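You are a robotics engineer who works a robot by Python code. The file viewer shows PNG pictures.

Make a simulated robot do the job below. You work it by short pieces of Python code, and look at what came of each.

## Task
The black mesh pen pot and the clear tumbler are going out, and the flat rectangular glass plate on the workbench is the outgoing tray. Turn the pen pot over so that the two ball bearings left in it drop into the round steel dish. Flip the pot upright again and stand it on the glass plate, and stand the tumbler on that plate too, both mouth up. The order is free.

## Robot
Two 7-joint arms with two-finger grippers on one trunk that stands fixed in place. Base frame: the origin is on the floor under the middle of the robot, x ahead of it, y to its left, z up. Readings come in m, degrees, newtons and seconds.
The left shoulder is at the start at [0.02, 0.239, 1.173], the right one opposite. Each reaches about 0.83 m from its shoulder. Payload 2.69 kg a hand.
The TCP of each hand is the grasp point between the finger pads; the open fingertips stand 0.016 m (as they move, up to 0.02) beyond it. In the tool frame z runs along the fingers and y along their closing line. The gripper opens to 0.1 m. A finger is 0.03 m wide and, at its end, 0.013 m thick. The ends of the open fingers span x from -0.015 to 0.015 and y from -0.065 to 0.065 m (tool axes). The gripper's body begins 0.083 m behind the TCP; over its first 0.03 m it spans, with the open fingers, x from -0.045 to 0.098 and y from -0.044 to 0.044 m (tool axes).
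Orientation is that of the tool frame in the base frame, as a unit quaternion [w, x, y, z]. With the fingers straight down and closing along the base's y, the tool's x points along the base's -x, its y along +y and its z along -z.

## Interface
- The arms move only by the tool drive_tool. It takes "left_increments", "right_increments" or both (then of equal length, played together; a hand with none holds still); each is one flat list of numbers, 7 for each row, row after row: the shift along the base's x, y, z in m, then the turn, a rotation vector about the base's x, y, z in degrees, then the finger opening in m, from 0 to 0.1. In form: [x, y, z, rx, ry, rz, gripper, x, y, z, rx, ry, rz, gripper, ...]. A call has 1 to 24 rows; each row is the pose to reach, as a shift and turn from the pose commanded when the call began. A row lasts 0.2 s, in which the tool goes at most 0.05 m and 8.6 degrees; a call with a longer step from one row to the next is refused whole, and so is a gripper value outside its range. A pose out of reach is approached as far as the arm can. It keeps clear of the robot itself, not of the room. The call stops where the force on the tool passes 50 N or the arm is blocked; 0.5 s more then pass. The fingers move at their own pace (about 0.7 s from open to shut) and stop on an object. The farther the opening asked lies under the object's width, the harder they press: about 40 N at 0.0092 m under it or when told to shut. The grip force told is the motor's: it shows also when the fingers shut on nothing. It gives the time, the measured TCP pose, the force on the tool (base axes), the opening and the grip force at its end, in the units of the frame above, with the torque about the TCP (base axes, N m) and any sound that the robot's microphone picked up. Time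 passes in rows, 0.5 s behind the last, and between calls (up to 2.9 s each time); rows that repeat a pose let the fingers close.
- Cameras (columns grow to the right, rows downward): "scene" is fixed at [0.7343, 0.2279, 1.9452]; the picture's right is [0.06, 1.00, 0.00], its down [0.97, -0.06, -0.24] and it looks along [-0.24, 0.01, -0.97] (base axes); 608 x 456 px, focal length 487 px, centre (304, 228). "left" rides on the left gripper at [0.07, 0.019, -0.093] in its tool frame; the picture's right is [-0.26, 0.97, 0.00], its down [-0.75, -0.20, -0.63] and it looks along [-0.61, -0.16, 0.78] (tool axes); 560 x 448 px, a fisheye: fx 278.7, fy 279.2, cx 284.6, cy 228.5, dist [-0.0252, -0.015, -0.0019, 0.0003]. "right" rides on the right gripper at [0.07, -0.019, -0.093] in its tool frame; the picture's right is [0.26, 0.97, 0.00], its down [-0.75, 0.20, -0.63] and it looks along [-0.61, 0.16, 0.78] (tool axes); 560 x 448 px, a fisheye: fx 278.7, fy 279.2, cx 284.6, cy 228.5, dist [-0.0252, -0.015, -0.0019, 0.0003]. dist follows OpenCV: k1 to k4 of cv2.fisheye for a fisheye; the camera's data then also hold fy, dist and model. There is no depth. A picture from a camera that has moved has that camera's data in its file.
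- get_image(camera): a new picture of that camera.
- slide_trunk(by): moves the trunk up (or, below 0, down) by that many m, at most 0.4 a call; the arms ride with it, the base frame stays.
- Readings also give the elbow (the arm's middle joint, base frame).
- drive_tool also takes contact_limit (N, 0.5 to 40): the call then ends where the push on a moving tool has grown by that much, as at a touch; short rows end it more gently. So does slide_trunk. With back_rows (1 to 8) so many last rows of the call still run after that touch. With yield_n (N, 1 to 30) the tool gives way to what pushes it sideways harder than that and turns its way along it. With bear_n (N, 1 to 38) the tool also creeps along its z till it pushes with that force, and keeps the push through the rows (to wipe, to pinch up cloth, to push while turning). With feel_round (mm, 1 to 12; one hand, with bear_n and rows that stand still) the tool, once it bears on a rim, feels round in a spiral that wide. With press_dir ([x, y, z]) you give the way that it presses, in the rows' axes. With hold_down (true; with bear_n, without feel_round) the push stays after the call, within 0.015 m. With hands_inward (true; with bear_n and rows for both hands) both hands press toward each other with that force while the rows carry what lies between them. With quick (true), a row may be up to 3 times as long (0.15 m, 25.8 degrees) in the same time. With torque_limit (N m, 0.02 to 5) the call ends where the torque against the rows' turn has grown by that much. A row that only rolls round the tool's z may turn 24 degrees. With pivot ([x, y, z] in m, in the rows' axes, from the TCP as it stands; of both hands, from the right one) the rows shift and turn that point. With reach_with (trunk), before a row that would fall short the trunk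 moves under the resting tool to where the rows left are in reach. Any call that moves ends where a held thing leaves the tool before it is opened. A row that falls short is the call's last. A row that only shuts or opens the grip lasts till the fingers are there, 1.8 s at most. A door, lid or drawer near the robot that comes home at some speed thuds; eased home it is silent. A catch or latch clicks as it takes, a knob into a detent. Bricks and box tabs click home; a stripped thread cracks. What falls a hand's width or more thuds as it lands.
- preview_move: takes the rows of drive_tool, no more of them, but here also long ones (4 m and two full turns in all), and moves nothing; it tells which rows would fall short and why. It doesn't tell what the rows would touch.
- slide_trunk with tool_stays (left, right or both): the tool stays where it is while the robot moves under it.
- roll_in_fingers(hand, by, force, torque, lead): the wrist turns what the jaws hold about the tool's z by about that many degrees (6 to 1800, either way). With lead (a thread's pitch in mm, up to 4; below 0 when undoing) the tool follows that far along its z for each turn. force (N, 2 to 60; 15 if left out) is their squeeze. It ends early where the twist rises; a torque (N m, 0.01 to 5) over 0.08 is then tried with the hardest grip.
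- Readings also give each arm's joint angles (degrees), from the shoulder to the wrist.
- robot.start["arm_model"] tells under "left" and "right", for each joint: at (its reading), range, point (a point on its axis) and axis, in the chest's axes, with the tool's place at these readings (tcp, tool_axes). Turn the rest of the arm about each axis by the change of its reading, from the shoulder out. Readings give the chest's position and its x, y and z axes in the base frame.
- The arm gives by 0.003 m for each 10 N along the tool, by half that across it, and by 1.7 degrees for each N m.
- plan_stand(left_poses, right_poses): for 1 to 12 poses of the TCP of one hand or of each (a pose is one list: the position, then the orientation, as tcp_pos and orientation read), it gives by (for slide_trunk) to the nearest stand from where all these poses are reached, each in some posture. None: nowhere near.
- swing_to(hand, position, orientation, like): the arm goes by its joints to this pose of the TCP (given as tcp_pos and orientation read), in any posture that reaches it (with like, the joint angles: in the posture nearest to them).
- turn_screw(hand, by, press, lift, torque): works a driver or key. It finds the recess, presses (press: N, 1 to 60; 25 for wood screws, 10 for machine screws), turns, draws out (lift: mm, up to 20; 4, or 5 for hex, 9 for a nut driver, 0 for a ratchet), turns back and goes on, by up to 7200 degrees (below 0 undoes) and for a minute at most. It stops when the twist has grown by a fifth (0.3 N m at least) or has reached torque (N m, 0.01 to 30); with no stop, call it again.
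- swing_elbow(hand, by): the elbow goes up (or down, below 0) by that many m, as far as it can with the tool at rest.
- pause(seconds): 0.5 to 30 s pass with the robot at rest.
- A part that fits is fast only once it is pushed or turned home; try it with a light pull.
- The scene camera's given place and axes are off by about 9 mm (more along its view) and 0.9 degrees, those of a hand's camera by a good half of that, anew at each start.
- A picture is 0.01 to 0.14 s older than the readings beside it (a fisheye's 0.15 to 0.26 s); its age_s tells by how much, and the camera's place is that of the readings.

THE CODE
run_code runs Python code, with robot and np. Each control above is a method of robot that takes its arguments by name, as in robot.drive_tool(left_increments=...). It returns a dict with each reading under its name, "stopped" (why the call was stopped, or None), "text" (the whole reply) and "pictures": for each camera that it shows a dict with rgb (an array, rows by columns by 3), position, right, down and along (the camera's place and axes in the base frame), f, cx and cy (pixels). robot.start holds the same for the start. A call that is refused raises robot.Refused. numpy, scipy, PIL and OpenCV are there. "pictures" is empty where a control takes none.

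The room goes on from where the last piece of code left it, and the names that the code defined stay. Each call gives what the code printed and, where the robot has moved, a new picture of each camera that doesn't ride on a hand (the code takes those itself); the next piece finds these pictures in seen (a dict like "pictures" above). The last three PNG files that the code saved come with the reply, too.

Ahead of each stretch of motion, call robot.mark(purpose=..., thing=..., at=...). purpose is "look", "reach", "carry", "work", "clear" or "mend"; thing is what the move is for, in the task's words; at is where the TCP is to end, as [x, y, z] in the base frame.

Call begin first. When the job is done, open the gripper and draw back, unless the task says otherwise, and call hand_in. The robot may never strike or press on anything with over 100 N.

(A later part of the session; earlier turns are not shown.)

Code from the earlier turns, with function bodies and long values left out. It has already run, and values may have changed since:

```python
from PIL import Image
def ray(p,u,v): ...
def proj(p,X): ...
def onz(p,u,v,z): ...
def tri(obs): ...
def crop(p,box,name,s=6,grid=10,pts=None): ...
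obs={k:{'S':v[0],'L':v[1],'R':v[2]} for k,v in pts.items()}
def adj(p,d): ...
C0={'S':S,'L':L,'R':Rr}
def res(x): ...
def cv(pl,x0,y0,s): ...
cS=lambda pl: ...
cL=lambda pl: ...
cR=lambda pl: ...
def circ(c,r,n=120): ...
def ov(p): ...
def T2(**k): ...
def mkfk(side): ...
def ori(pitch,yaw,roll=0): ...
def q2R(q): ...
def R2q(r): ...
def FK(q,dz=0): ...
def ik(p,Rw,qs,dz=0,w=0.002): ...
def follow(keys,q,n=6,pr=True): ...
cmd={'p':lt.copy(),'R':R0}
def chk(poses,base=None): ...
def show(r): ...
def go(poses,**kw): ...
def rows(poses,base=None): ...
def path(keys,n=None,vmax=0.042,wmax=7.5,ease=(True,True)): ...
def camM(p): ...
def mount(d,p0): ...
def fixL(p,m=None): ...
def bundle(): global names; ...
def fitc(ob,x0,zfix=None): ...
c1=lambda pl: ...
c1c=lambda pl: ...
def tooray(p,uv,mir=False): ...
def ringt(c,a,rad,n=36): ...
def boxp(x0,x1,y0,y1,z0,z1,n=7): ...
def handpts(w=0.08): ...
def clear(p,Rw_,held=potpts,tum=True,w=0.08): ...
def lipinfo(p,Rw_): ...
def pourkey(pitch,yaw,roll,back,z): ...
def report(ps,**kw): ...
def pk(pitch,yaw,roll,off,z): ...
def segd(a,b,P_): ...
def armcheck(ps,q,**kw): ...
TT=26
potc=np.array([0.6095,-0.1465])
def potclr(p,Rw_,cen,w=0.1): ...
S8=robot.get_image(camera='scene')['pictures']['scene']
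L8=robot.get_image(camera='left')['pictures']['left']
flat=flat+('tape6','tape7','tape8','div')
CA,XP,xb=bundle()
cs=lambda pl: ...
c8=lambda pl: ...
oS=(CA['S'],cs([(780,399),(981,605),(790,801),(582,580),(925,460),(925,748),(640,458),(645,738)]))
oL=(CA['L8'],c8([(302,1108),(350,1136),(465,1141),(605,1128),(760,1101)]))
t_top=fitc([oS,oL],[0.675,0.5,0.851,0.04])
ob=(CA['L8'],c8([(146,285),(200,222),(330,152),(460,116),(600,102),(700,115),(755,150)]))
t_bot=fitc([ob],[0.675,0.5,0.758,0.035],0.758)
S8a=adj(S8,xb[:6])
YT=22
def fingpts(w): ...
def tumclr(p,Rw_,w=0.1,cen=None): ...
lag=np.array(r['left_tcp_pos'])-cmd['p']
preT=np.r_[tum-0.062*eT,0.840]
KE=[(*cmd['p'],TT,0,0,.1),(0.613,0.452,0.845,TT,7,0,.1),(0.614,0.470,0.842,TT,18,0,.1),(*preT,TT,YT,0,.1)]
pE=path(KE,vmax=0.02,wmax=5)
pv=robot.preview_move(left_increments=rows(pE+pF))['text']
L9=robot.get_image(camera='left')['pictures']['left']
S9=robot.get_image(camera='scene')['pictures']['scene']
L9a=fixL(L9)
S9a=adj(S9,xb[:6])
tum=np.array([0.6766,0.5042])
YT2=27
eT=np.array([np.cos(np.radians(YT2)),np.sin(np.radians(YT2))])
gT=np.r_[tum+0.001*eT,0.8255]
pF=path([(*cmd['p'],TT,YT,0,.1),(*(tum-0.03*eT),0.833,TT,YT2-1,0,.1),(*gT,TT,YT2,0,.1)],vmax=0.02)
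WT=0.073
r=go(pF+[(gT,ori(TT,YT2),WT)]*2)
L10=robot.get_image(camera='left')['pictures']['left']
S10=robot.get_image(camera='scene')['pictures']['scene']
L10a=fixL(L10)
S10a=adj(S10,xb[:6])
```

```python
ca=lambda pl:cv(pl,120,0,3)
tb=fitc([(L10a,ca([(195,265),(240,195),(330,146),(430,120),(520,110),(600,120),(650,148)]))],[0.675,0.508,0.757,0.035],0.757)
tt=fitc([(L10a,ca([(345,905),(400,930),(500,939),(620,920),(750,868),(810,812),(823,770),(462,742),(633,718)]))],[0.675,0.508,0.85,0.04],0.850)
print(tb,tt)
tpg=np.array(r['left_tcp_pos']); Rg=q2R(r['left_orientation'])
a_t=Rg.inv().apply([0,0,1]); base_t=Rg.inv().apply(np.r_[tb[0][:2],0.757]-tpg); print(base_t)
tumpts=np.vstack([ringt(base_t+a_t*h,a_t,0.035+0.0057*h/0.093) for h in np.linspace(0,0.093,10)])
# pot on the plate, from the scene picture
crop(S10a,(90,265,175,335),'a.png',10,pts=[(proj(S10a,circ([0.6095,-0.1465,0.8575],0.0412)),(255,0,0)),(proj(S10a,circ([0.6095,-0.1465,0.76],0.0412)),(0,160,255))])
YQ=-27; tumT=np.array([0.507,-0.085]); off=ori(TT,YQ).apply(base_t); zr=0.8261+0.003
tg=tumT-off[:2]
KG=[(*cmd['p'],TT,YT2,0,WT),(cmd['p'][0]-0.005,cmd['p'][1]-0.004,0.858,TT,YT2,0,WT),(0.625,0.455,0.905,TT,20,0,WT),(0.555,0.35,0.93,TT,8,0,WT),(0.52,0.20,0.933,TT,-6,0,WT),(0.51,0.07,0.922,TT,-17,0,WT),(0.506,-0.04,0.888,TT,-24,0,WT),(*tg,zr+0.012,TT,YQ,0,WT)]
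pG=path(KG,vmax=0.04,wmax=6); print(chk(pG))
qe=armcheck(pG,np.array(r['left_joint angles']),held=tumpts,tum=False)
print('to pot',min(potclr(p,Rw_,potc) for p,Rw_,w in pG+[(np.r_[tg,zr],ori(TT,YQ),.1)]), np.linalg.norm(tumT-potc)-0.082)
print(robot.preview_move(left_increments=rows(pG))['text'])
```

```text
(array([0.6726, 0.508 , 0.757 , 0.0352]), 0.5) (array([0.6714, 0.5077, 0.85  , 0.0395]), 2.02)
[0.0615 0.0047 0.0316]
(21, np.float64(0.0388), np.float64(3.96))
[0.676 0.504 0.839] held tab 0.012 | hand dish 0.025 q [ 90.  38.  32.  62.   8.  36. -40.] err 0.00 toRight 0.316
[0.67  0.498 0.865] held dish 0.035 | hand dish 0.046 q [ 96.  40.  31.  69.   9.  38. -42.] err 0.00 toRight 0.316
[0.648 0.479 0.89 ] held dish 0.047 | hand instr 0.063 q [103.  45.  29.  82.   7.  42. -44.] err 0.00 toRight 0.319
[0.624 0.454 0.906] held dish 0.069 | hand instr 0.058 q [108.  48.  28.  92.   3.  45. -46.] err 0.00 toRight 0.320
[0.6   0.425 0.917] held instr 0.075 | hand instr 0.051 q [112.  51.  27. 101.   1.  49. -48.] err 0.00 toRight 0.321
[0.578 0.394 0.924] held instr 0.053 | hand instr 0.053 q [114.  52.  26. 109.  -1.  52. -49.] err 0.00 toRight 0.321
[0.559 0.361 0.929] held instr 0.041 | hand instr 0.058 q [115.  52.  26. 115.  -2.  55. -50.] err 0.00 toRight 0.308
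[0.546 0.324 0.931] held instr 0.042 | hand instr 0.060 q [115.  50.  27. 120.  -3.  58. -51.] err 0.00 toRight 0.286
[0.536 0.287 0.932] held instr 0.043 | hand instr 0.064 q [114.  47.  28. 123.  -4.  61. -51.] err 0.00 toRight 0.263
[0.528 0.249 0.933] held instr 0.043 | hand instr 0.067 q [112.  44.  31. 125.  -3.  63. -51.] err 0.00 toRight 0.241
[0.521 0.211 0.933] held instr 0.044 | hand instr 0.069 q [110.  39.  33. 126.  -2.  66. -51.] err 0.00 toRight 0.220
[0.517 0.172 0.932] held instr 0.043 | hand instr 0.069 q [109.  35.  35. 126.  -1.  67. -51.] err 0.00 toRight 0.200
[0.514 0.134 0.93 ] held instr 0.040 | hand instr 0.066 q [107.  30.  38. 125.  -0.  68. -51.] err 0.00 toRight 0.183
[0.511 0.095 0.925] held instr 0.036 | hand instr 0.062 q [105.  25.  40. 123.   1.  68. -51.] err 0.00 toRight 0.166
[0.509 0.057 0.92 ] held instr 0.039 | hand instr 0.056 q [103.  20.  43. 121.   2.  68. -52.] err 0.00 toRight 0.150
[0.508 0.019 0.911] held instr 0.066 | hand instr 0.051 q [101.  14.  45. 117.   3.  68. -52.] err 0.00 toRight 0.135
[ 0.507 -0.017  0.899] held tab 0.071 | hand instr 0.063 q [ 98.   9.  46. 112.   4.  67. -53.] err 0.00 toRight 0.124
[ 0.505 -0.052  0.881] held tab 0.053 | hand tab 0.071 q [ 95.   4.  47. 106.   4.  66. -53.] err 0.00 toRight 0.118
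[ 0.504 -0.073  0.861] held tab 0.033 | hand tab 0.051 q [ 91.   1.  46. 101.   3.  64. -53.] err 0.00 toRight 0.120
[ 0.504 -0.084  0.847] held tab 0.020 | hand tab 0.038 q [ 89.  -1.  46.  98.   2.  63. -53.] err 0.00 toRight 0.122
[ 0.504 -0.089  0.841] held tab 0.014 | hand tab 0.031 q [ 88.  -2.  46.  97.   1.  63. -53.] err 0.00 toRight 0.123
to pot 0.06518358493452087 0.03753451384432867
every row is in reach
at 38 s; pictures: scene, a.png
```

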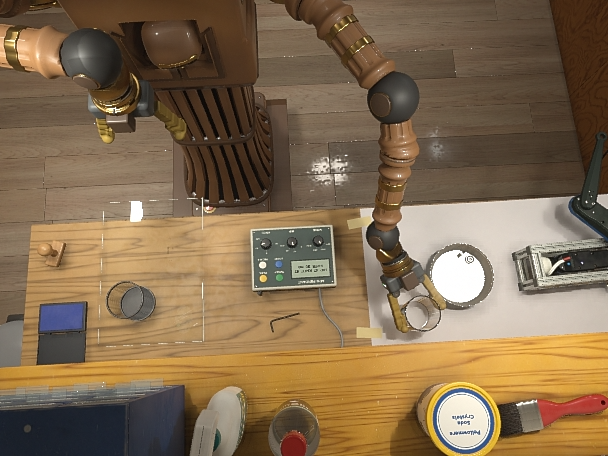

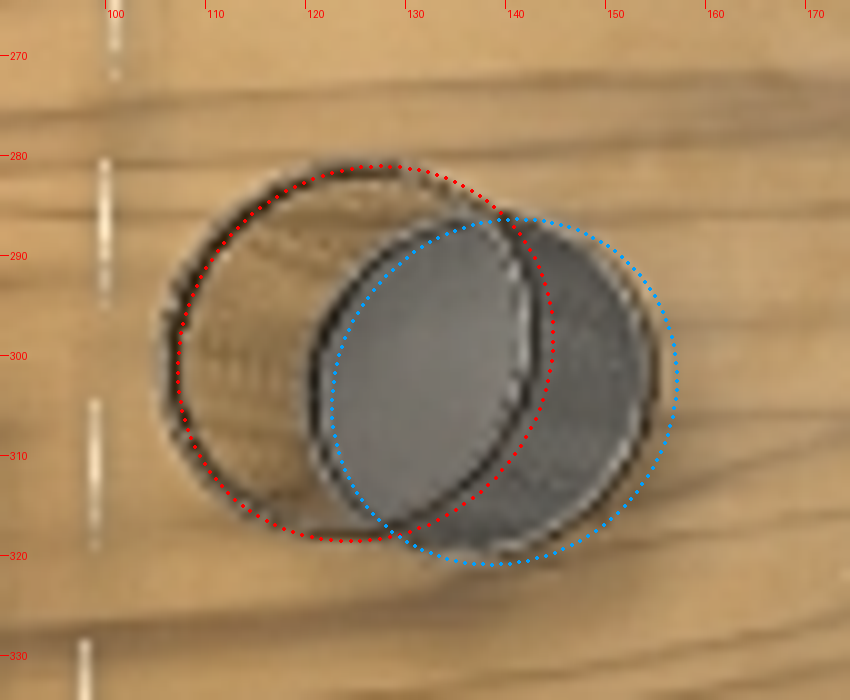

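```python
robot.mark(purpose='carry',thing='clear tumbler',at=[float(tg[0]),float(tg[1]),float(zr)])
r=go(pG)
L11=robot.get_image(camera='left')['pictures']['left']; S11=robot.get_image(camera='scene')['pictures']['scene']
Image.fromarray(np.hstack([L10['rgb'],L11['rgb']])).resize((1680,672),Image.LANCZOS).save('left.png')
crop(S11,(60,150,260,365),'a.png',5)
```

```text
{'stopped': None, 'time': 42.3, 'left_tcp_pos': [0.5005, -0.0868, 0.8412], 'left_orientation': [0.516, 0.197, 0.825, -0.124], 'left_force': [0.5, 0.0, -2.5], 'left_wrist_torque': [0.0, -0.01, 0.01], 'left_width': 0.082, 'left_finger_force': 32.5, 'left_joint angles': [89.3, -0.7, 46.5, 98.8, 1.6, 63.9, -53.1], 'left_elbow': [0.3409, 0.2133, 1.1445], 'chest position': [0.021, 0.0009, 1.1678]}
  > left joints allow a turn about the tool's z of: [60.0, -260.0]
at 42 s; pictures: scene, left.png, a.png
```

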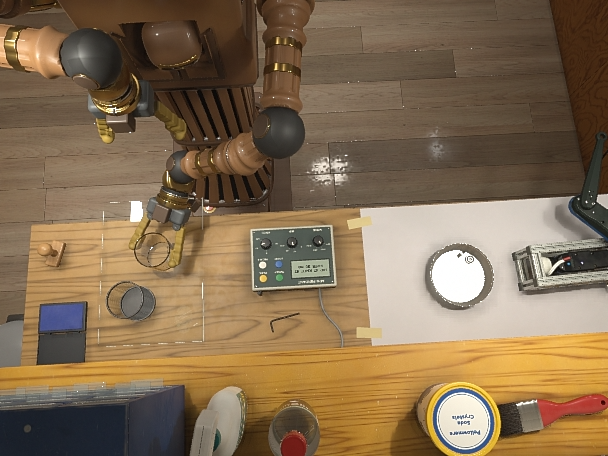

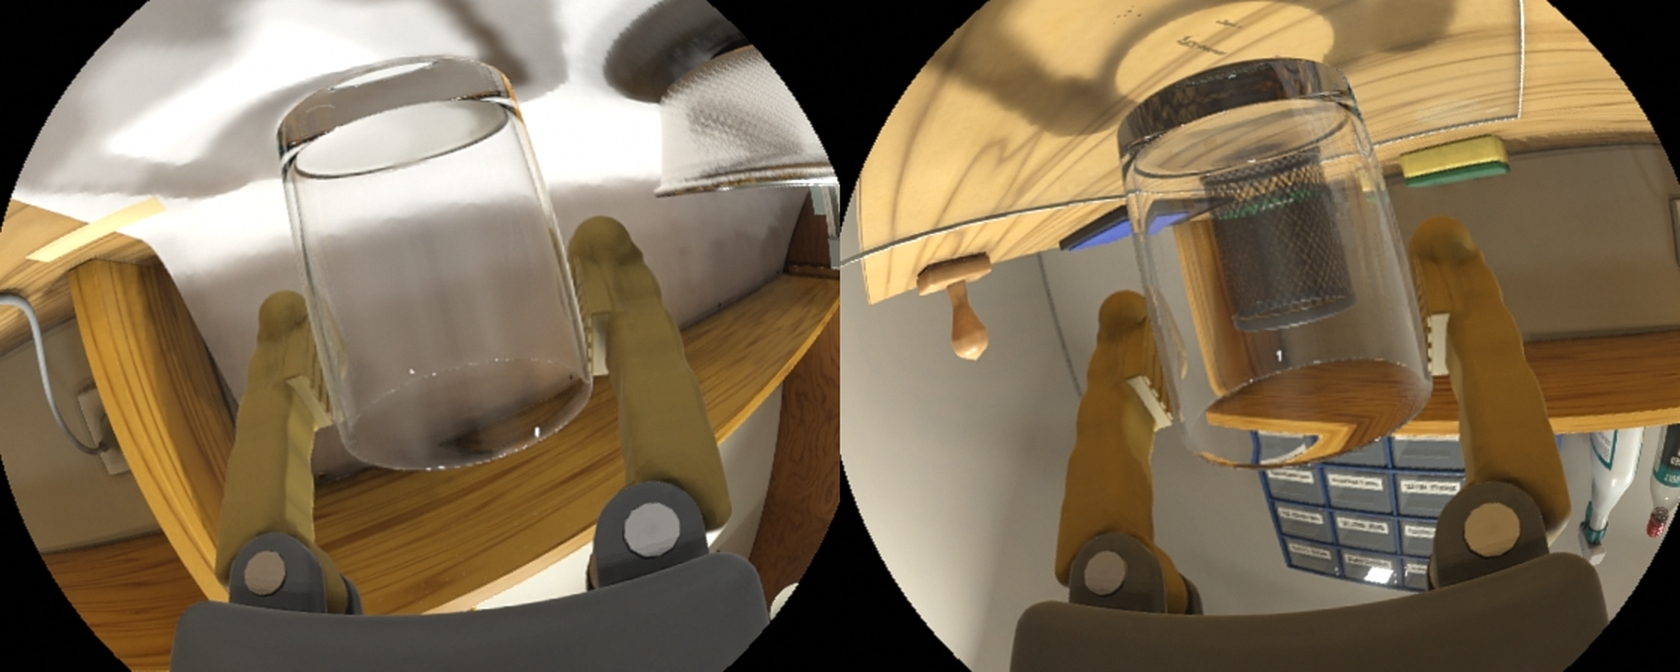

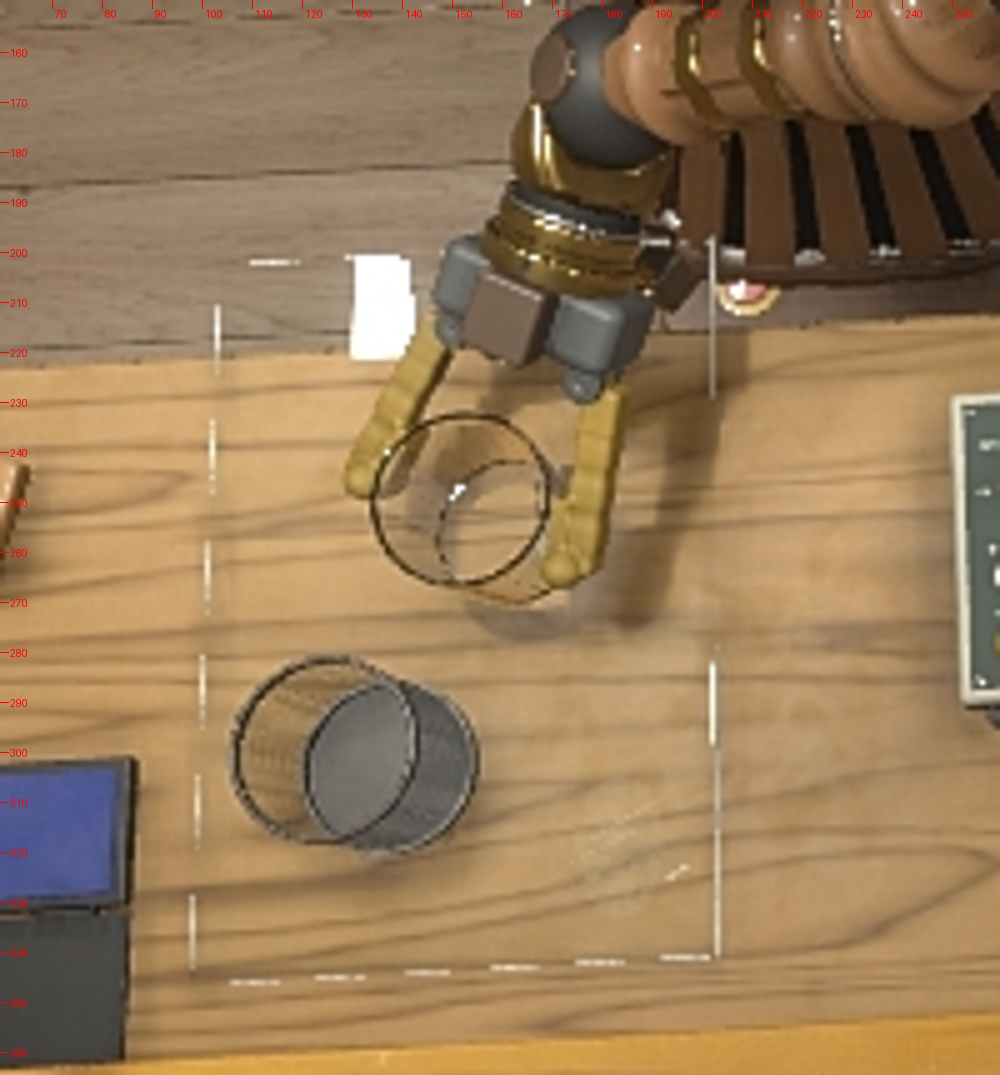

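```python
p0=cmd['p'].copy()
zs=[0.837,0.834,0.832,0.8305,0.829,0.8275,0.826,0.8245,0.823,0.8215]
r=go([(np.r_[p0[:2],z],cmd['R'],WT) for z in zs],contact_limit=4)
L12=robot.get_image(camera='left')['pictures']['left']
Image.fromarray(np.hstack([L11['rgb'],L12['rgb']])).resize((1680,672),Image.LANCZOS).save('left.png')
```

```text
{'stopped': "stopped in row 8 (left hand): the force on the tool changed by as much as was asked; the commanded pose now lies on the row's line, as far along as the tool got", 'time': 44.5, 'left_tcp_pos': [0.4998, -0.0868, 0.8303], 'left_orientation': [0.516, 0.197, 0.825, -0.124], 'left_force': [0.7, 0.1, -2.4], 'left_wrist_torque': [0.01, -0.05, -0.02], 'left_width': 0.082, 'left_finger_force': 32.5, 'left_joint angles': [87.7, -1.3, 45.6, 97.1, 0.5, 63.6, -52.4], 'left_elbow': [0.3389, 0.2081, 1.1345], 'chest position': [0.0209, 0.001, 1.1677]}
  > left joints allow a turn about the tool's z of: [60.0, -260.0]
  > stopped in row 8 (left hand): the force on the tool changed by as much as was asked; the commanded pose now lies on the row's line, as far along as the tool got
at 44 s; pictures: scene, left.png
```

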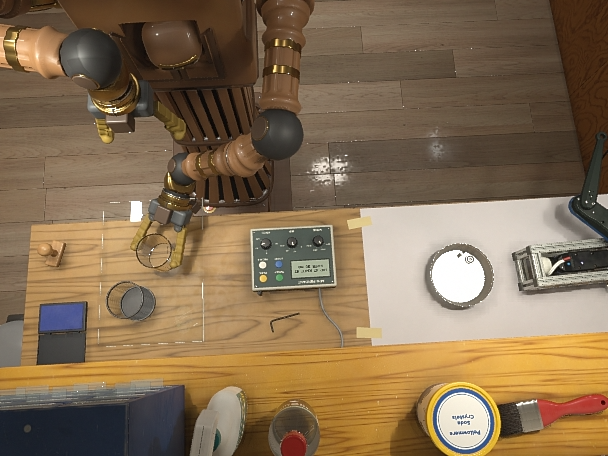

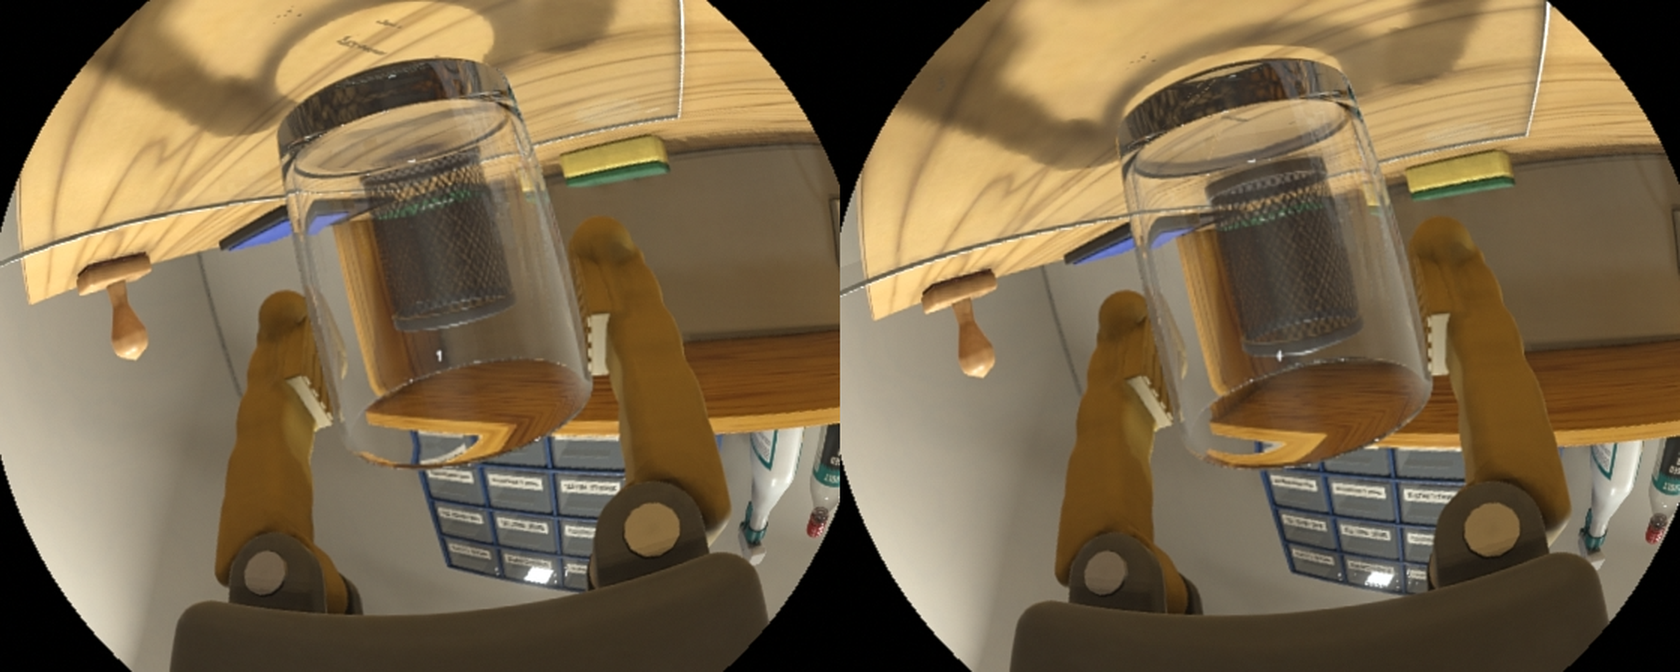

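```python
cmd['p']=np.r_[p0[:2],0.8303]; cmd['R']=ori(TT,YQ)
c=np.r_[p0[:2],0.8293]; eQ=np.array([np.cos(np.radians(YQ)),np.sin(np.radians(YQ))])
KH=[(*c,TT,YQ,0,.1),(*(c[:2]-0.045*eQ),0.842,TT,YQ,0,.1),(*(c[:2]-0.085*eQ),0.872,TT+2,YQ+1,0,.1),(0.405,0.04,0.95,38,-18,0,.1)]
pH=path(KH,vmax=0.032); print(chk(pH))
tc=c[:2]+ori(TT,YQ).apply(base_t)[:2]*[1,1]
print([round(tumclr(p,Rw_,cen=c[:2]),3) for p,Rw_,w in pH])
qe=armcheck(pH,np.array(r['left_joint angles']),held=None,tum=False,w=.1)
seq=[(c,ori(TT,YQ),WT),(c,ori(TT,YQ),0.1)]+pH
pv=robot.preview_move(left_increments=rows(seq))['text']; print(pv); assert 'every row' in pv
robot.mark(purpose='clear',thing='clear tumbler',at=[float(v) for v in pH[-1][0]])
r=go(seq)
L13=robot.get_image(camera='left')['pictures']['left']; S13=robot.get_image(camera='scene')['pictures']['scene']; R13=robot.get_image(camera='right')['pictures']['right']
Image.fromarray(np.hstack([L13['rgb'],R13['rgb']])).resize((1680,672),Image.LANCZOS).save('left.png')
crop(S13,(15,170,608,375),'a.png',3)
crop(S13,(420,235,500,315),'b.png',10)
```

```text
(10, np.float64(0.0295), np.float64(3.26))
[np.float64(0.008), np.float64(0.014), np.float64(0.023), np.float64(0.043), np.float64(0.058), np.float64(0.073), np.float64(0.09), np.float64(0.104), np.float64(0.112), np.float64(0.116)]
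[ 0.495 -0.084  0.831] hand tab 0.021 q [ 87.  -1.  45.  98.  -0.  65. -52.] err 0.00 toRight 0.131
[ 0.477 -0.075  0.836] hand tab 0.027 q [ 88.  -0.  45. 103.  -1.  68. -52.] err 0.00 toRight 0.134
[ 0.452 -0.063  0.848] hand tab 0.068 q [ 89.   1.  45. 110.  -0.  73. -52.] err 0.00 toRight 0.134
[ 0.432 -0.054  0.867] hand tab 0.086 q [ 92.   3.  46. 116.   2.  77. -53.] err 0.00 toRight 0.127
[ 0.42  -0.037  0.888] hand instr 0.104 q [ 95.   5.  47. 123.   6.  79. -54.] err 0.00 toRight 0.122
[ 0.412 -0.016  0.908] hand instr 0.098 q [ 99.   8.  49. 128.  11.  80. -54.] err 0.00 toRight 0.120
[0.407 0.006 0.926] hand instr 0.096 q [102.  12.  50. 133.  16.  80. -55.] err 0.00 toRight 0.120
[0.406 0.024 0.939] hand instr 0.100 q [105.  15.  51. 136.  20.  79. -56.] err 0.00 toRight 0.121
[0.405 0.035 0.947] hand instr 0.104 q [107.  17.  51. 138.  22.  78. -56.] err 0.00 toRight 0.122
[0.405 0.04  0.95 ] hand instr 0.107 q [108.  18.  51. 138.  23.  78. -56.] err 0.00 toRight 0.122
every row is in reach
{'stopped': None, 'time': 47.7, 'left_tcp_pos': [0.4015, 0.039, 0.9501], 'left_orientation': [0.436, 0.14, 0.886, -0.069], 'left_force': [0.3, 0.8, -0.3], 'left_wrist_torque': [0.02, 0.01, 0.03], 'left_width': 0.0998, 'left_finger_force': 0.0, 'left_joint angles': [109.9, 17.0, 51.1, 139.5, 24.1, 77.9, -54.9], 'left_elbow': [0.3241, 0.311, 1.2584], 'chest position': [0.0208, 0.001, 1.1681]}
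  > left joints allow a turn about the tool's z of: [100.0, -340.0]
at 48 s; pictures: scene, left.png, a.png, b.png
```

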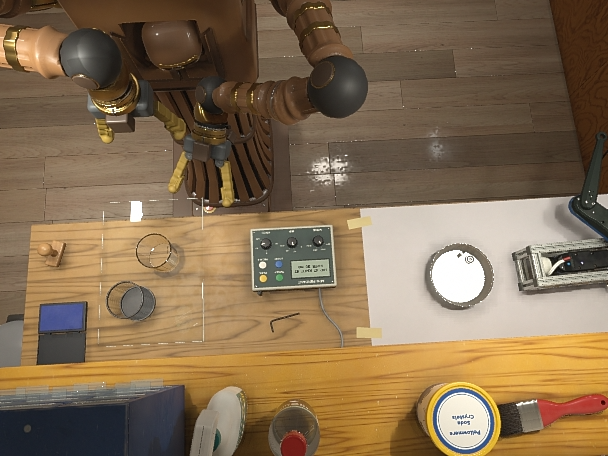

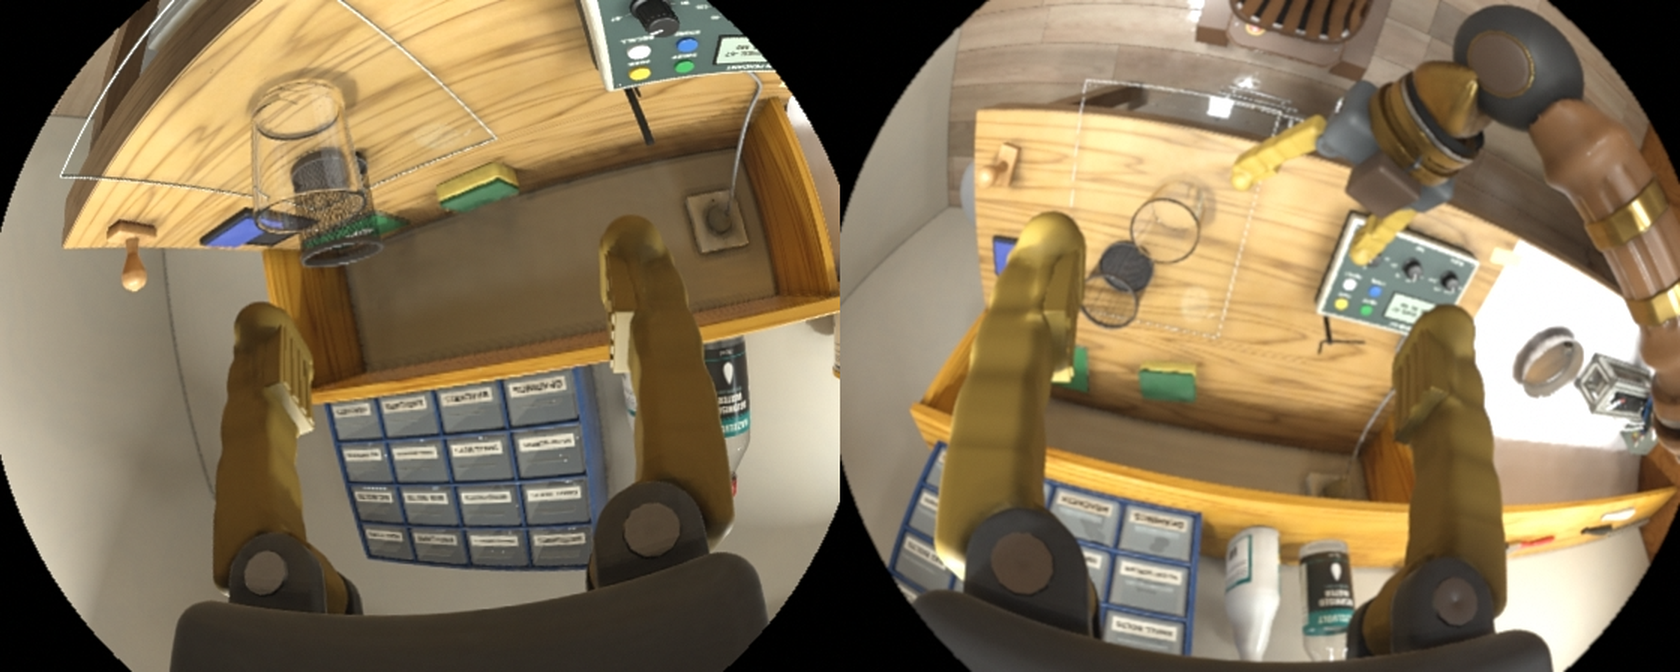

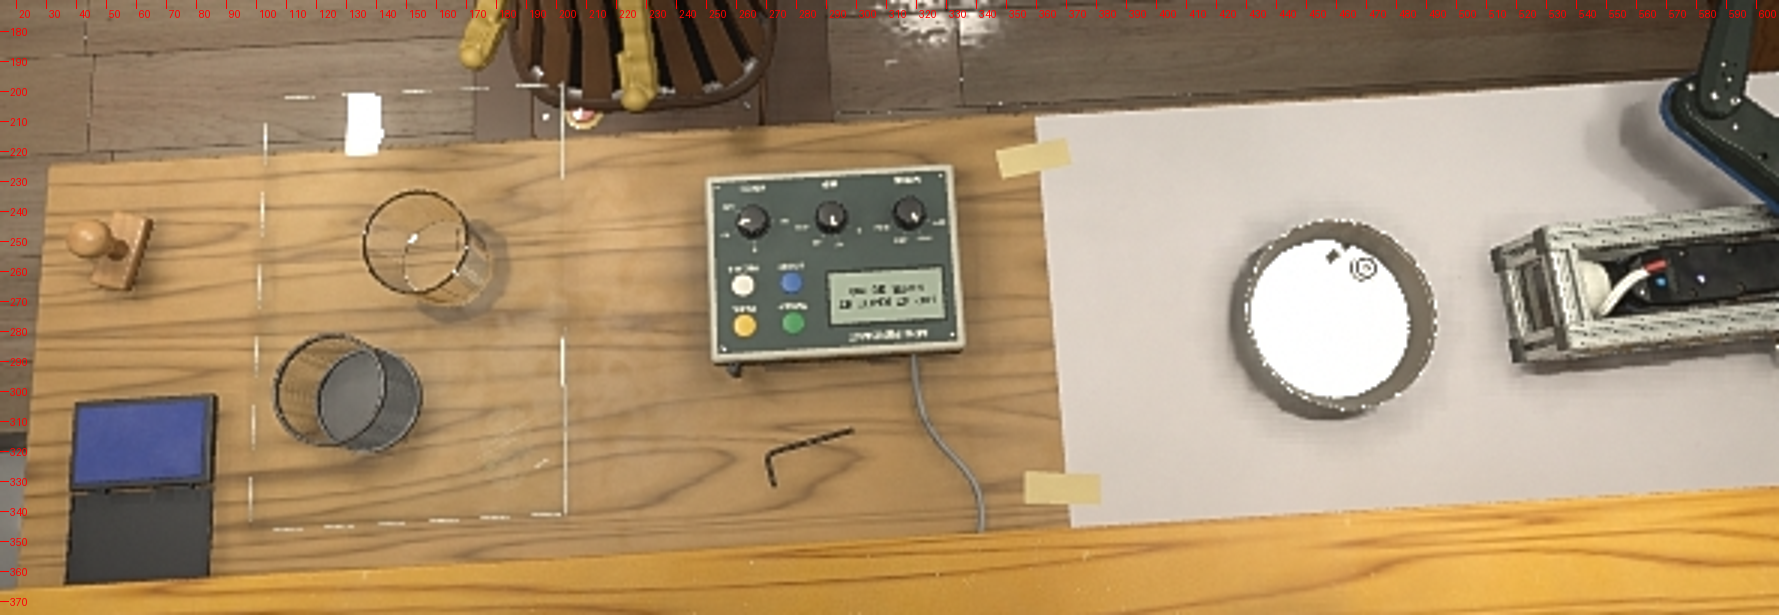

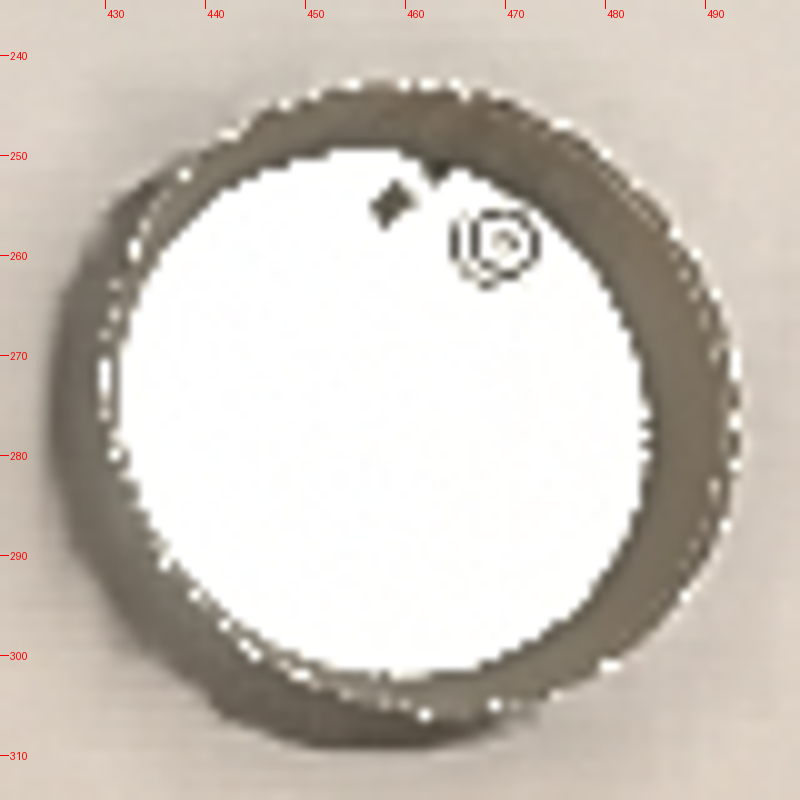

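Request:
hand_in()

```text
Handed in.
```

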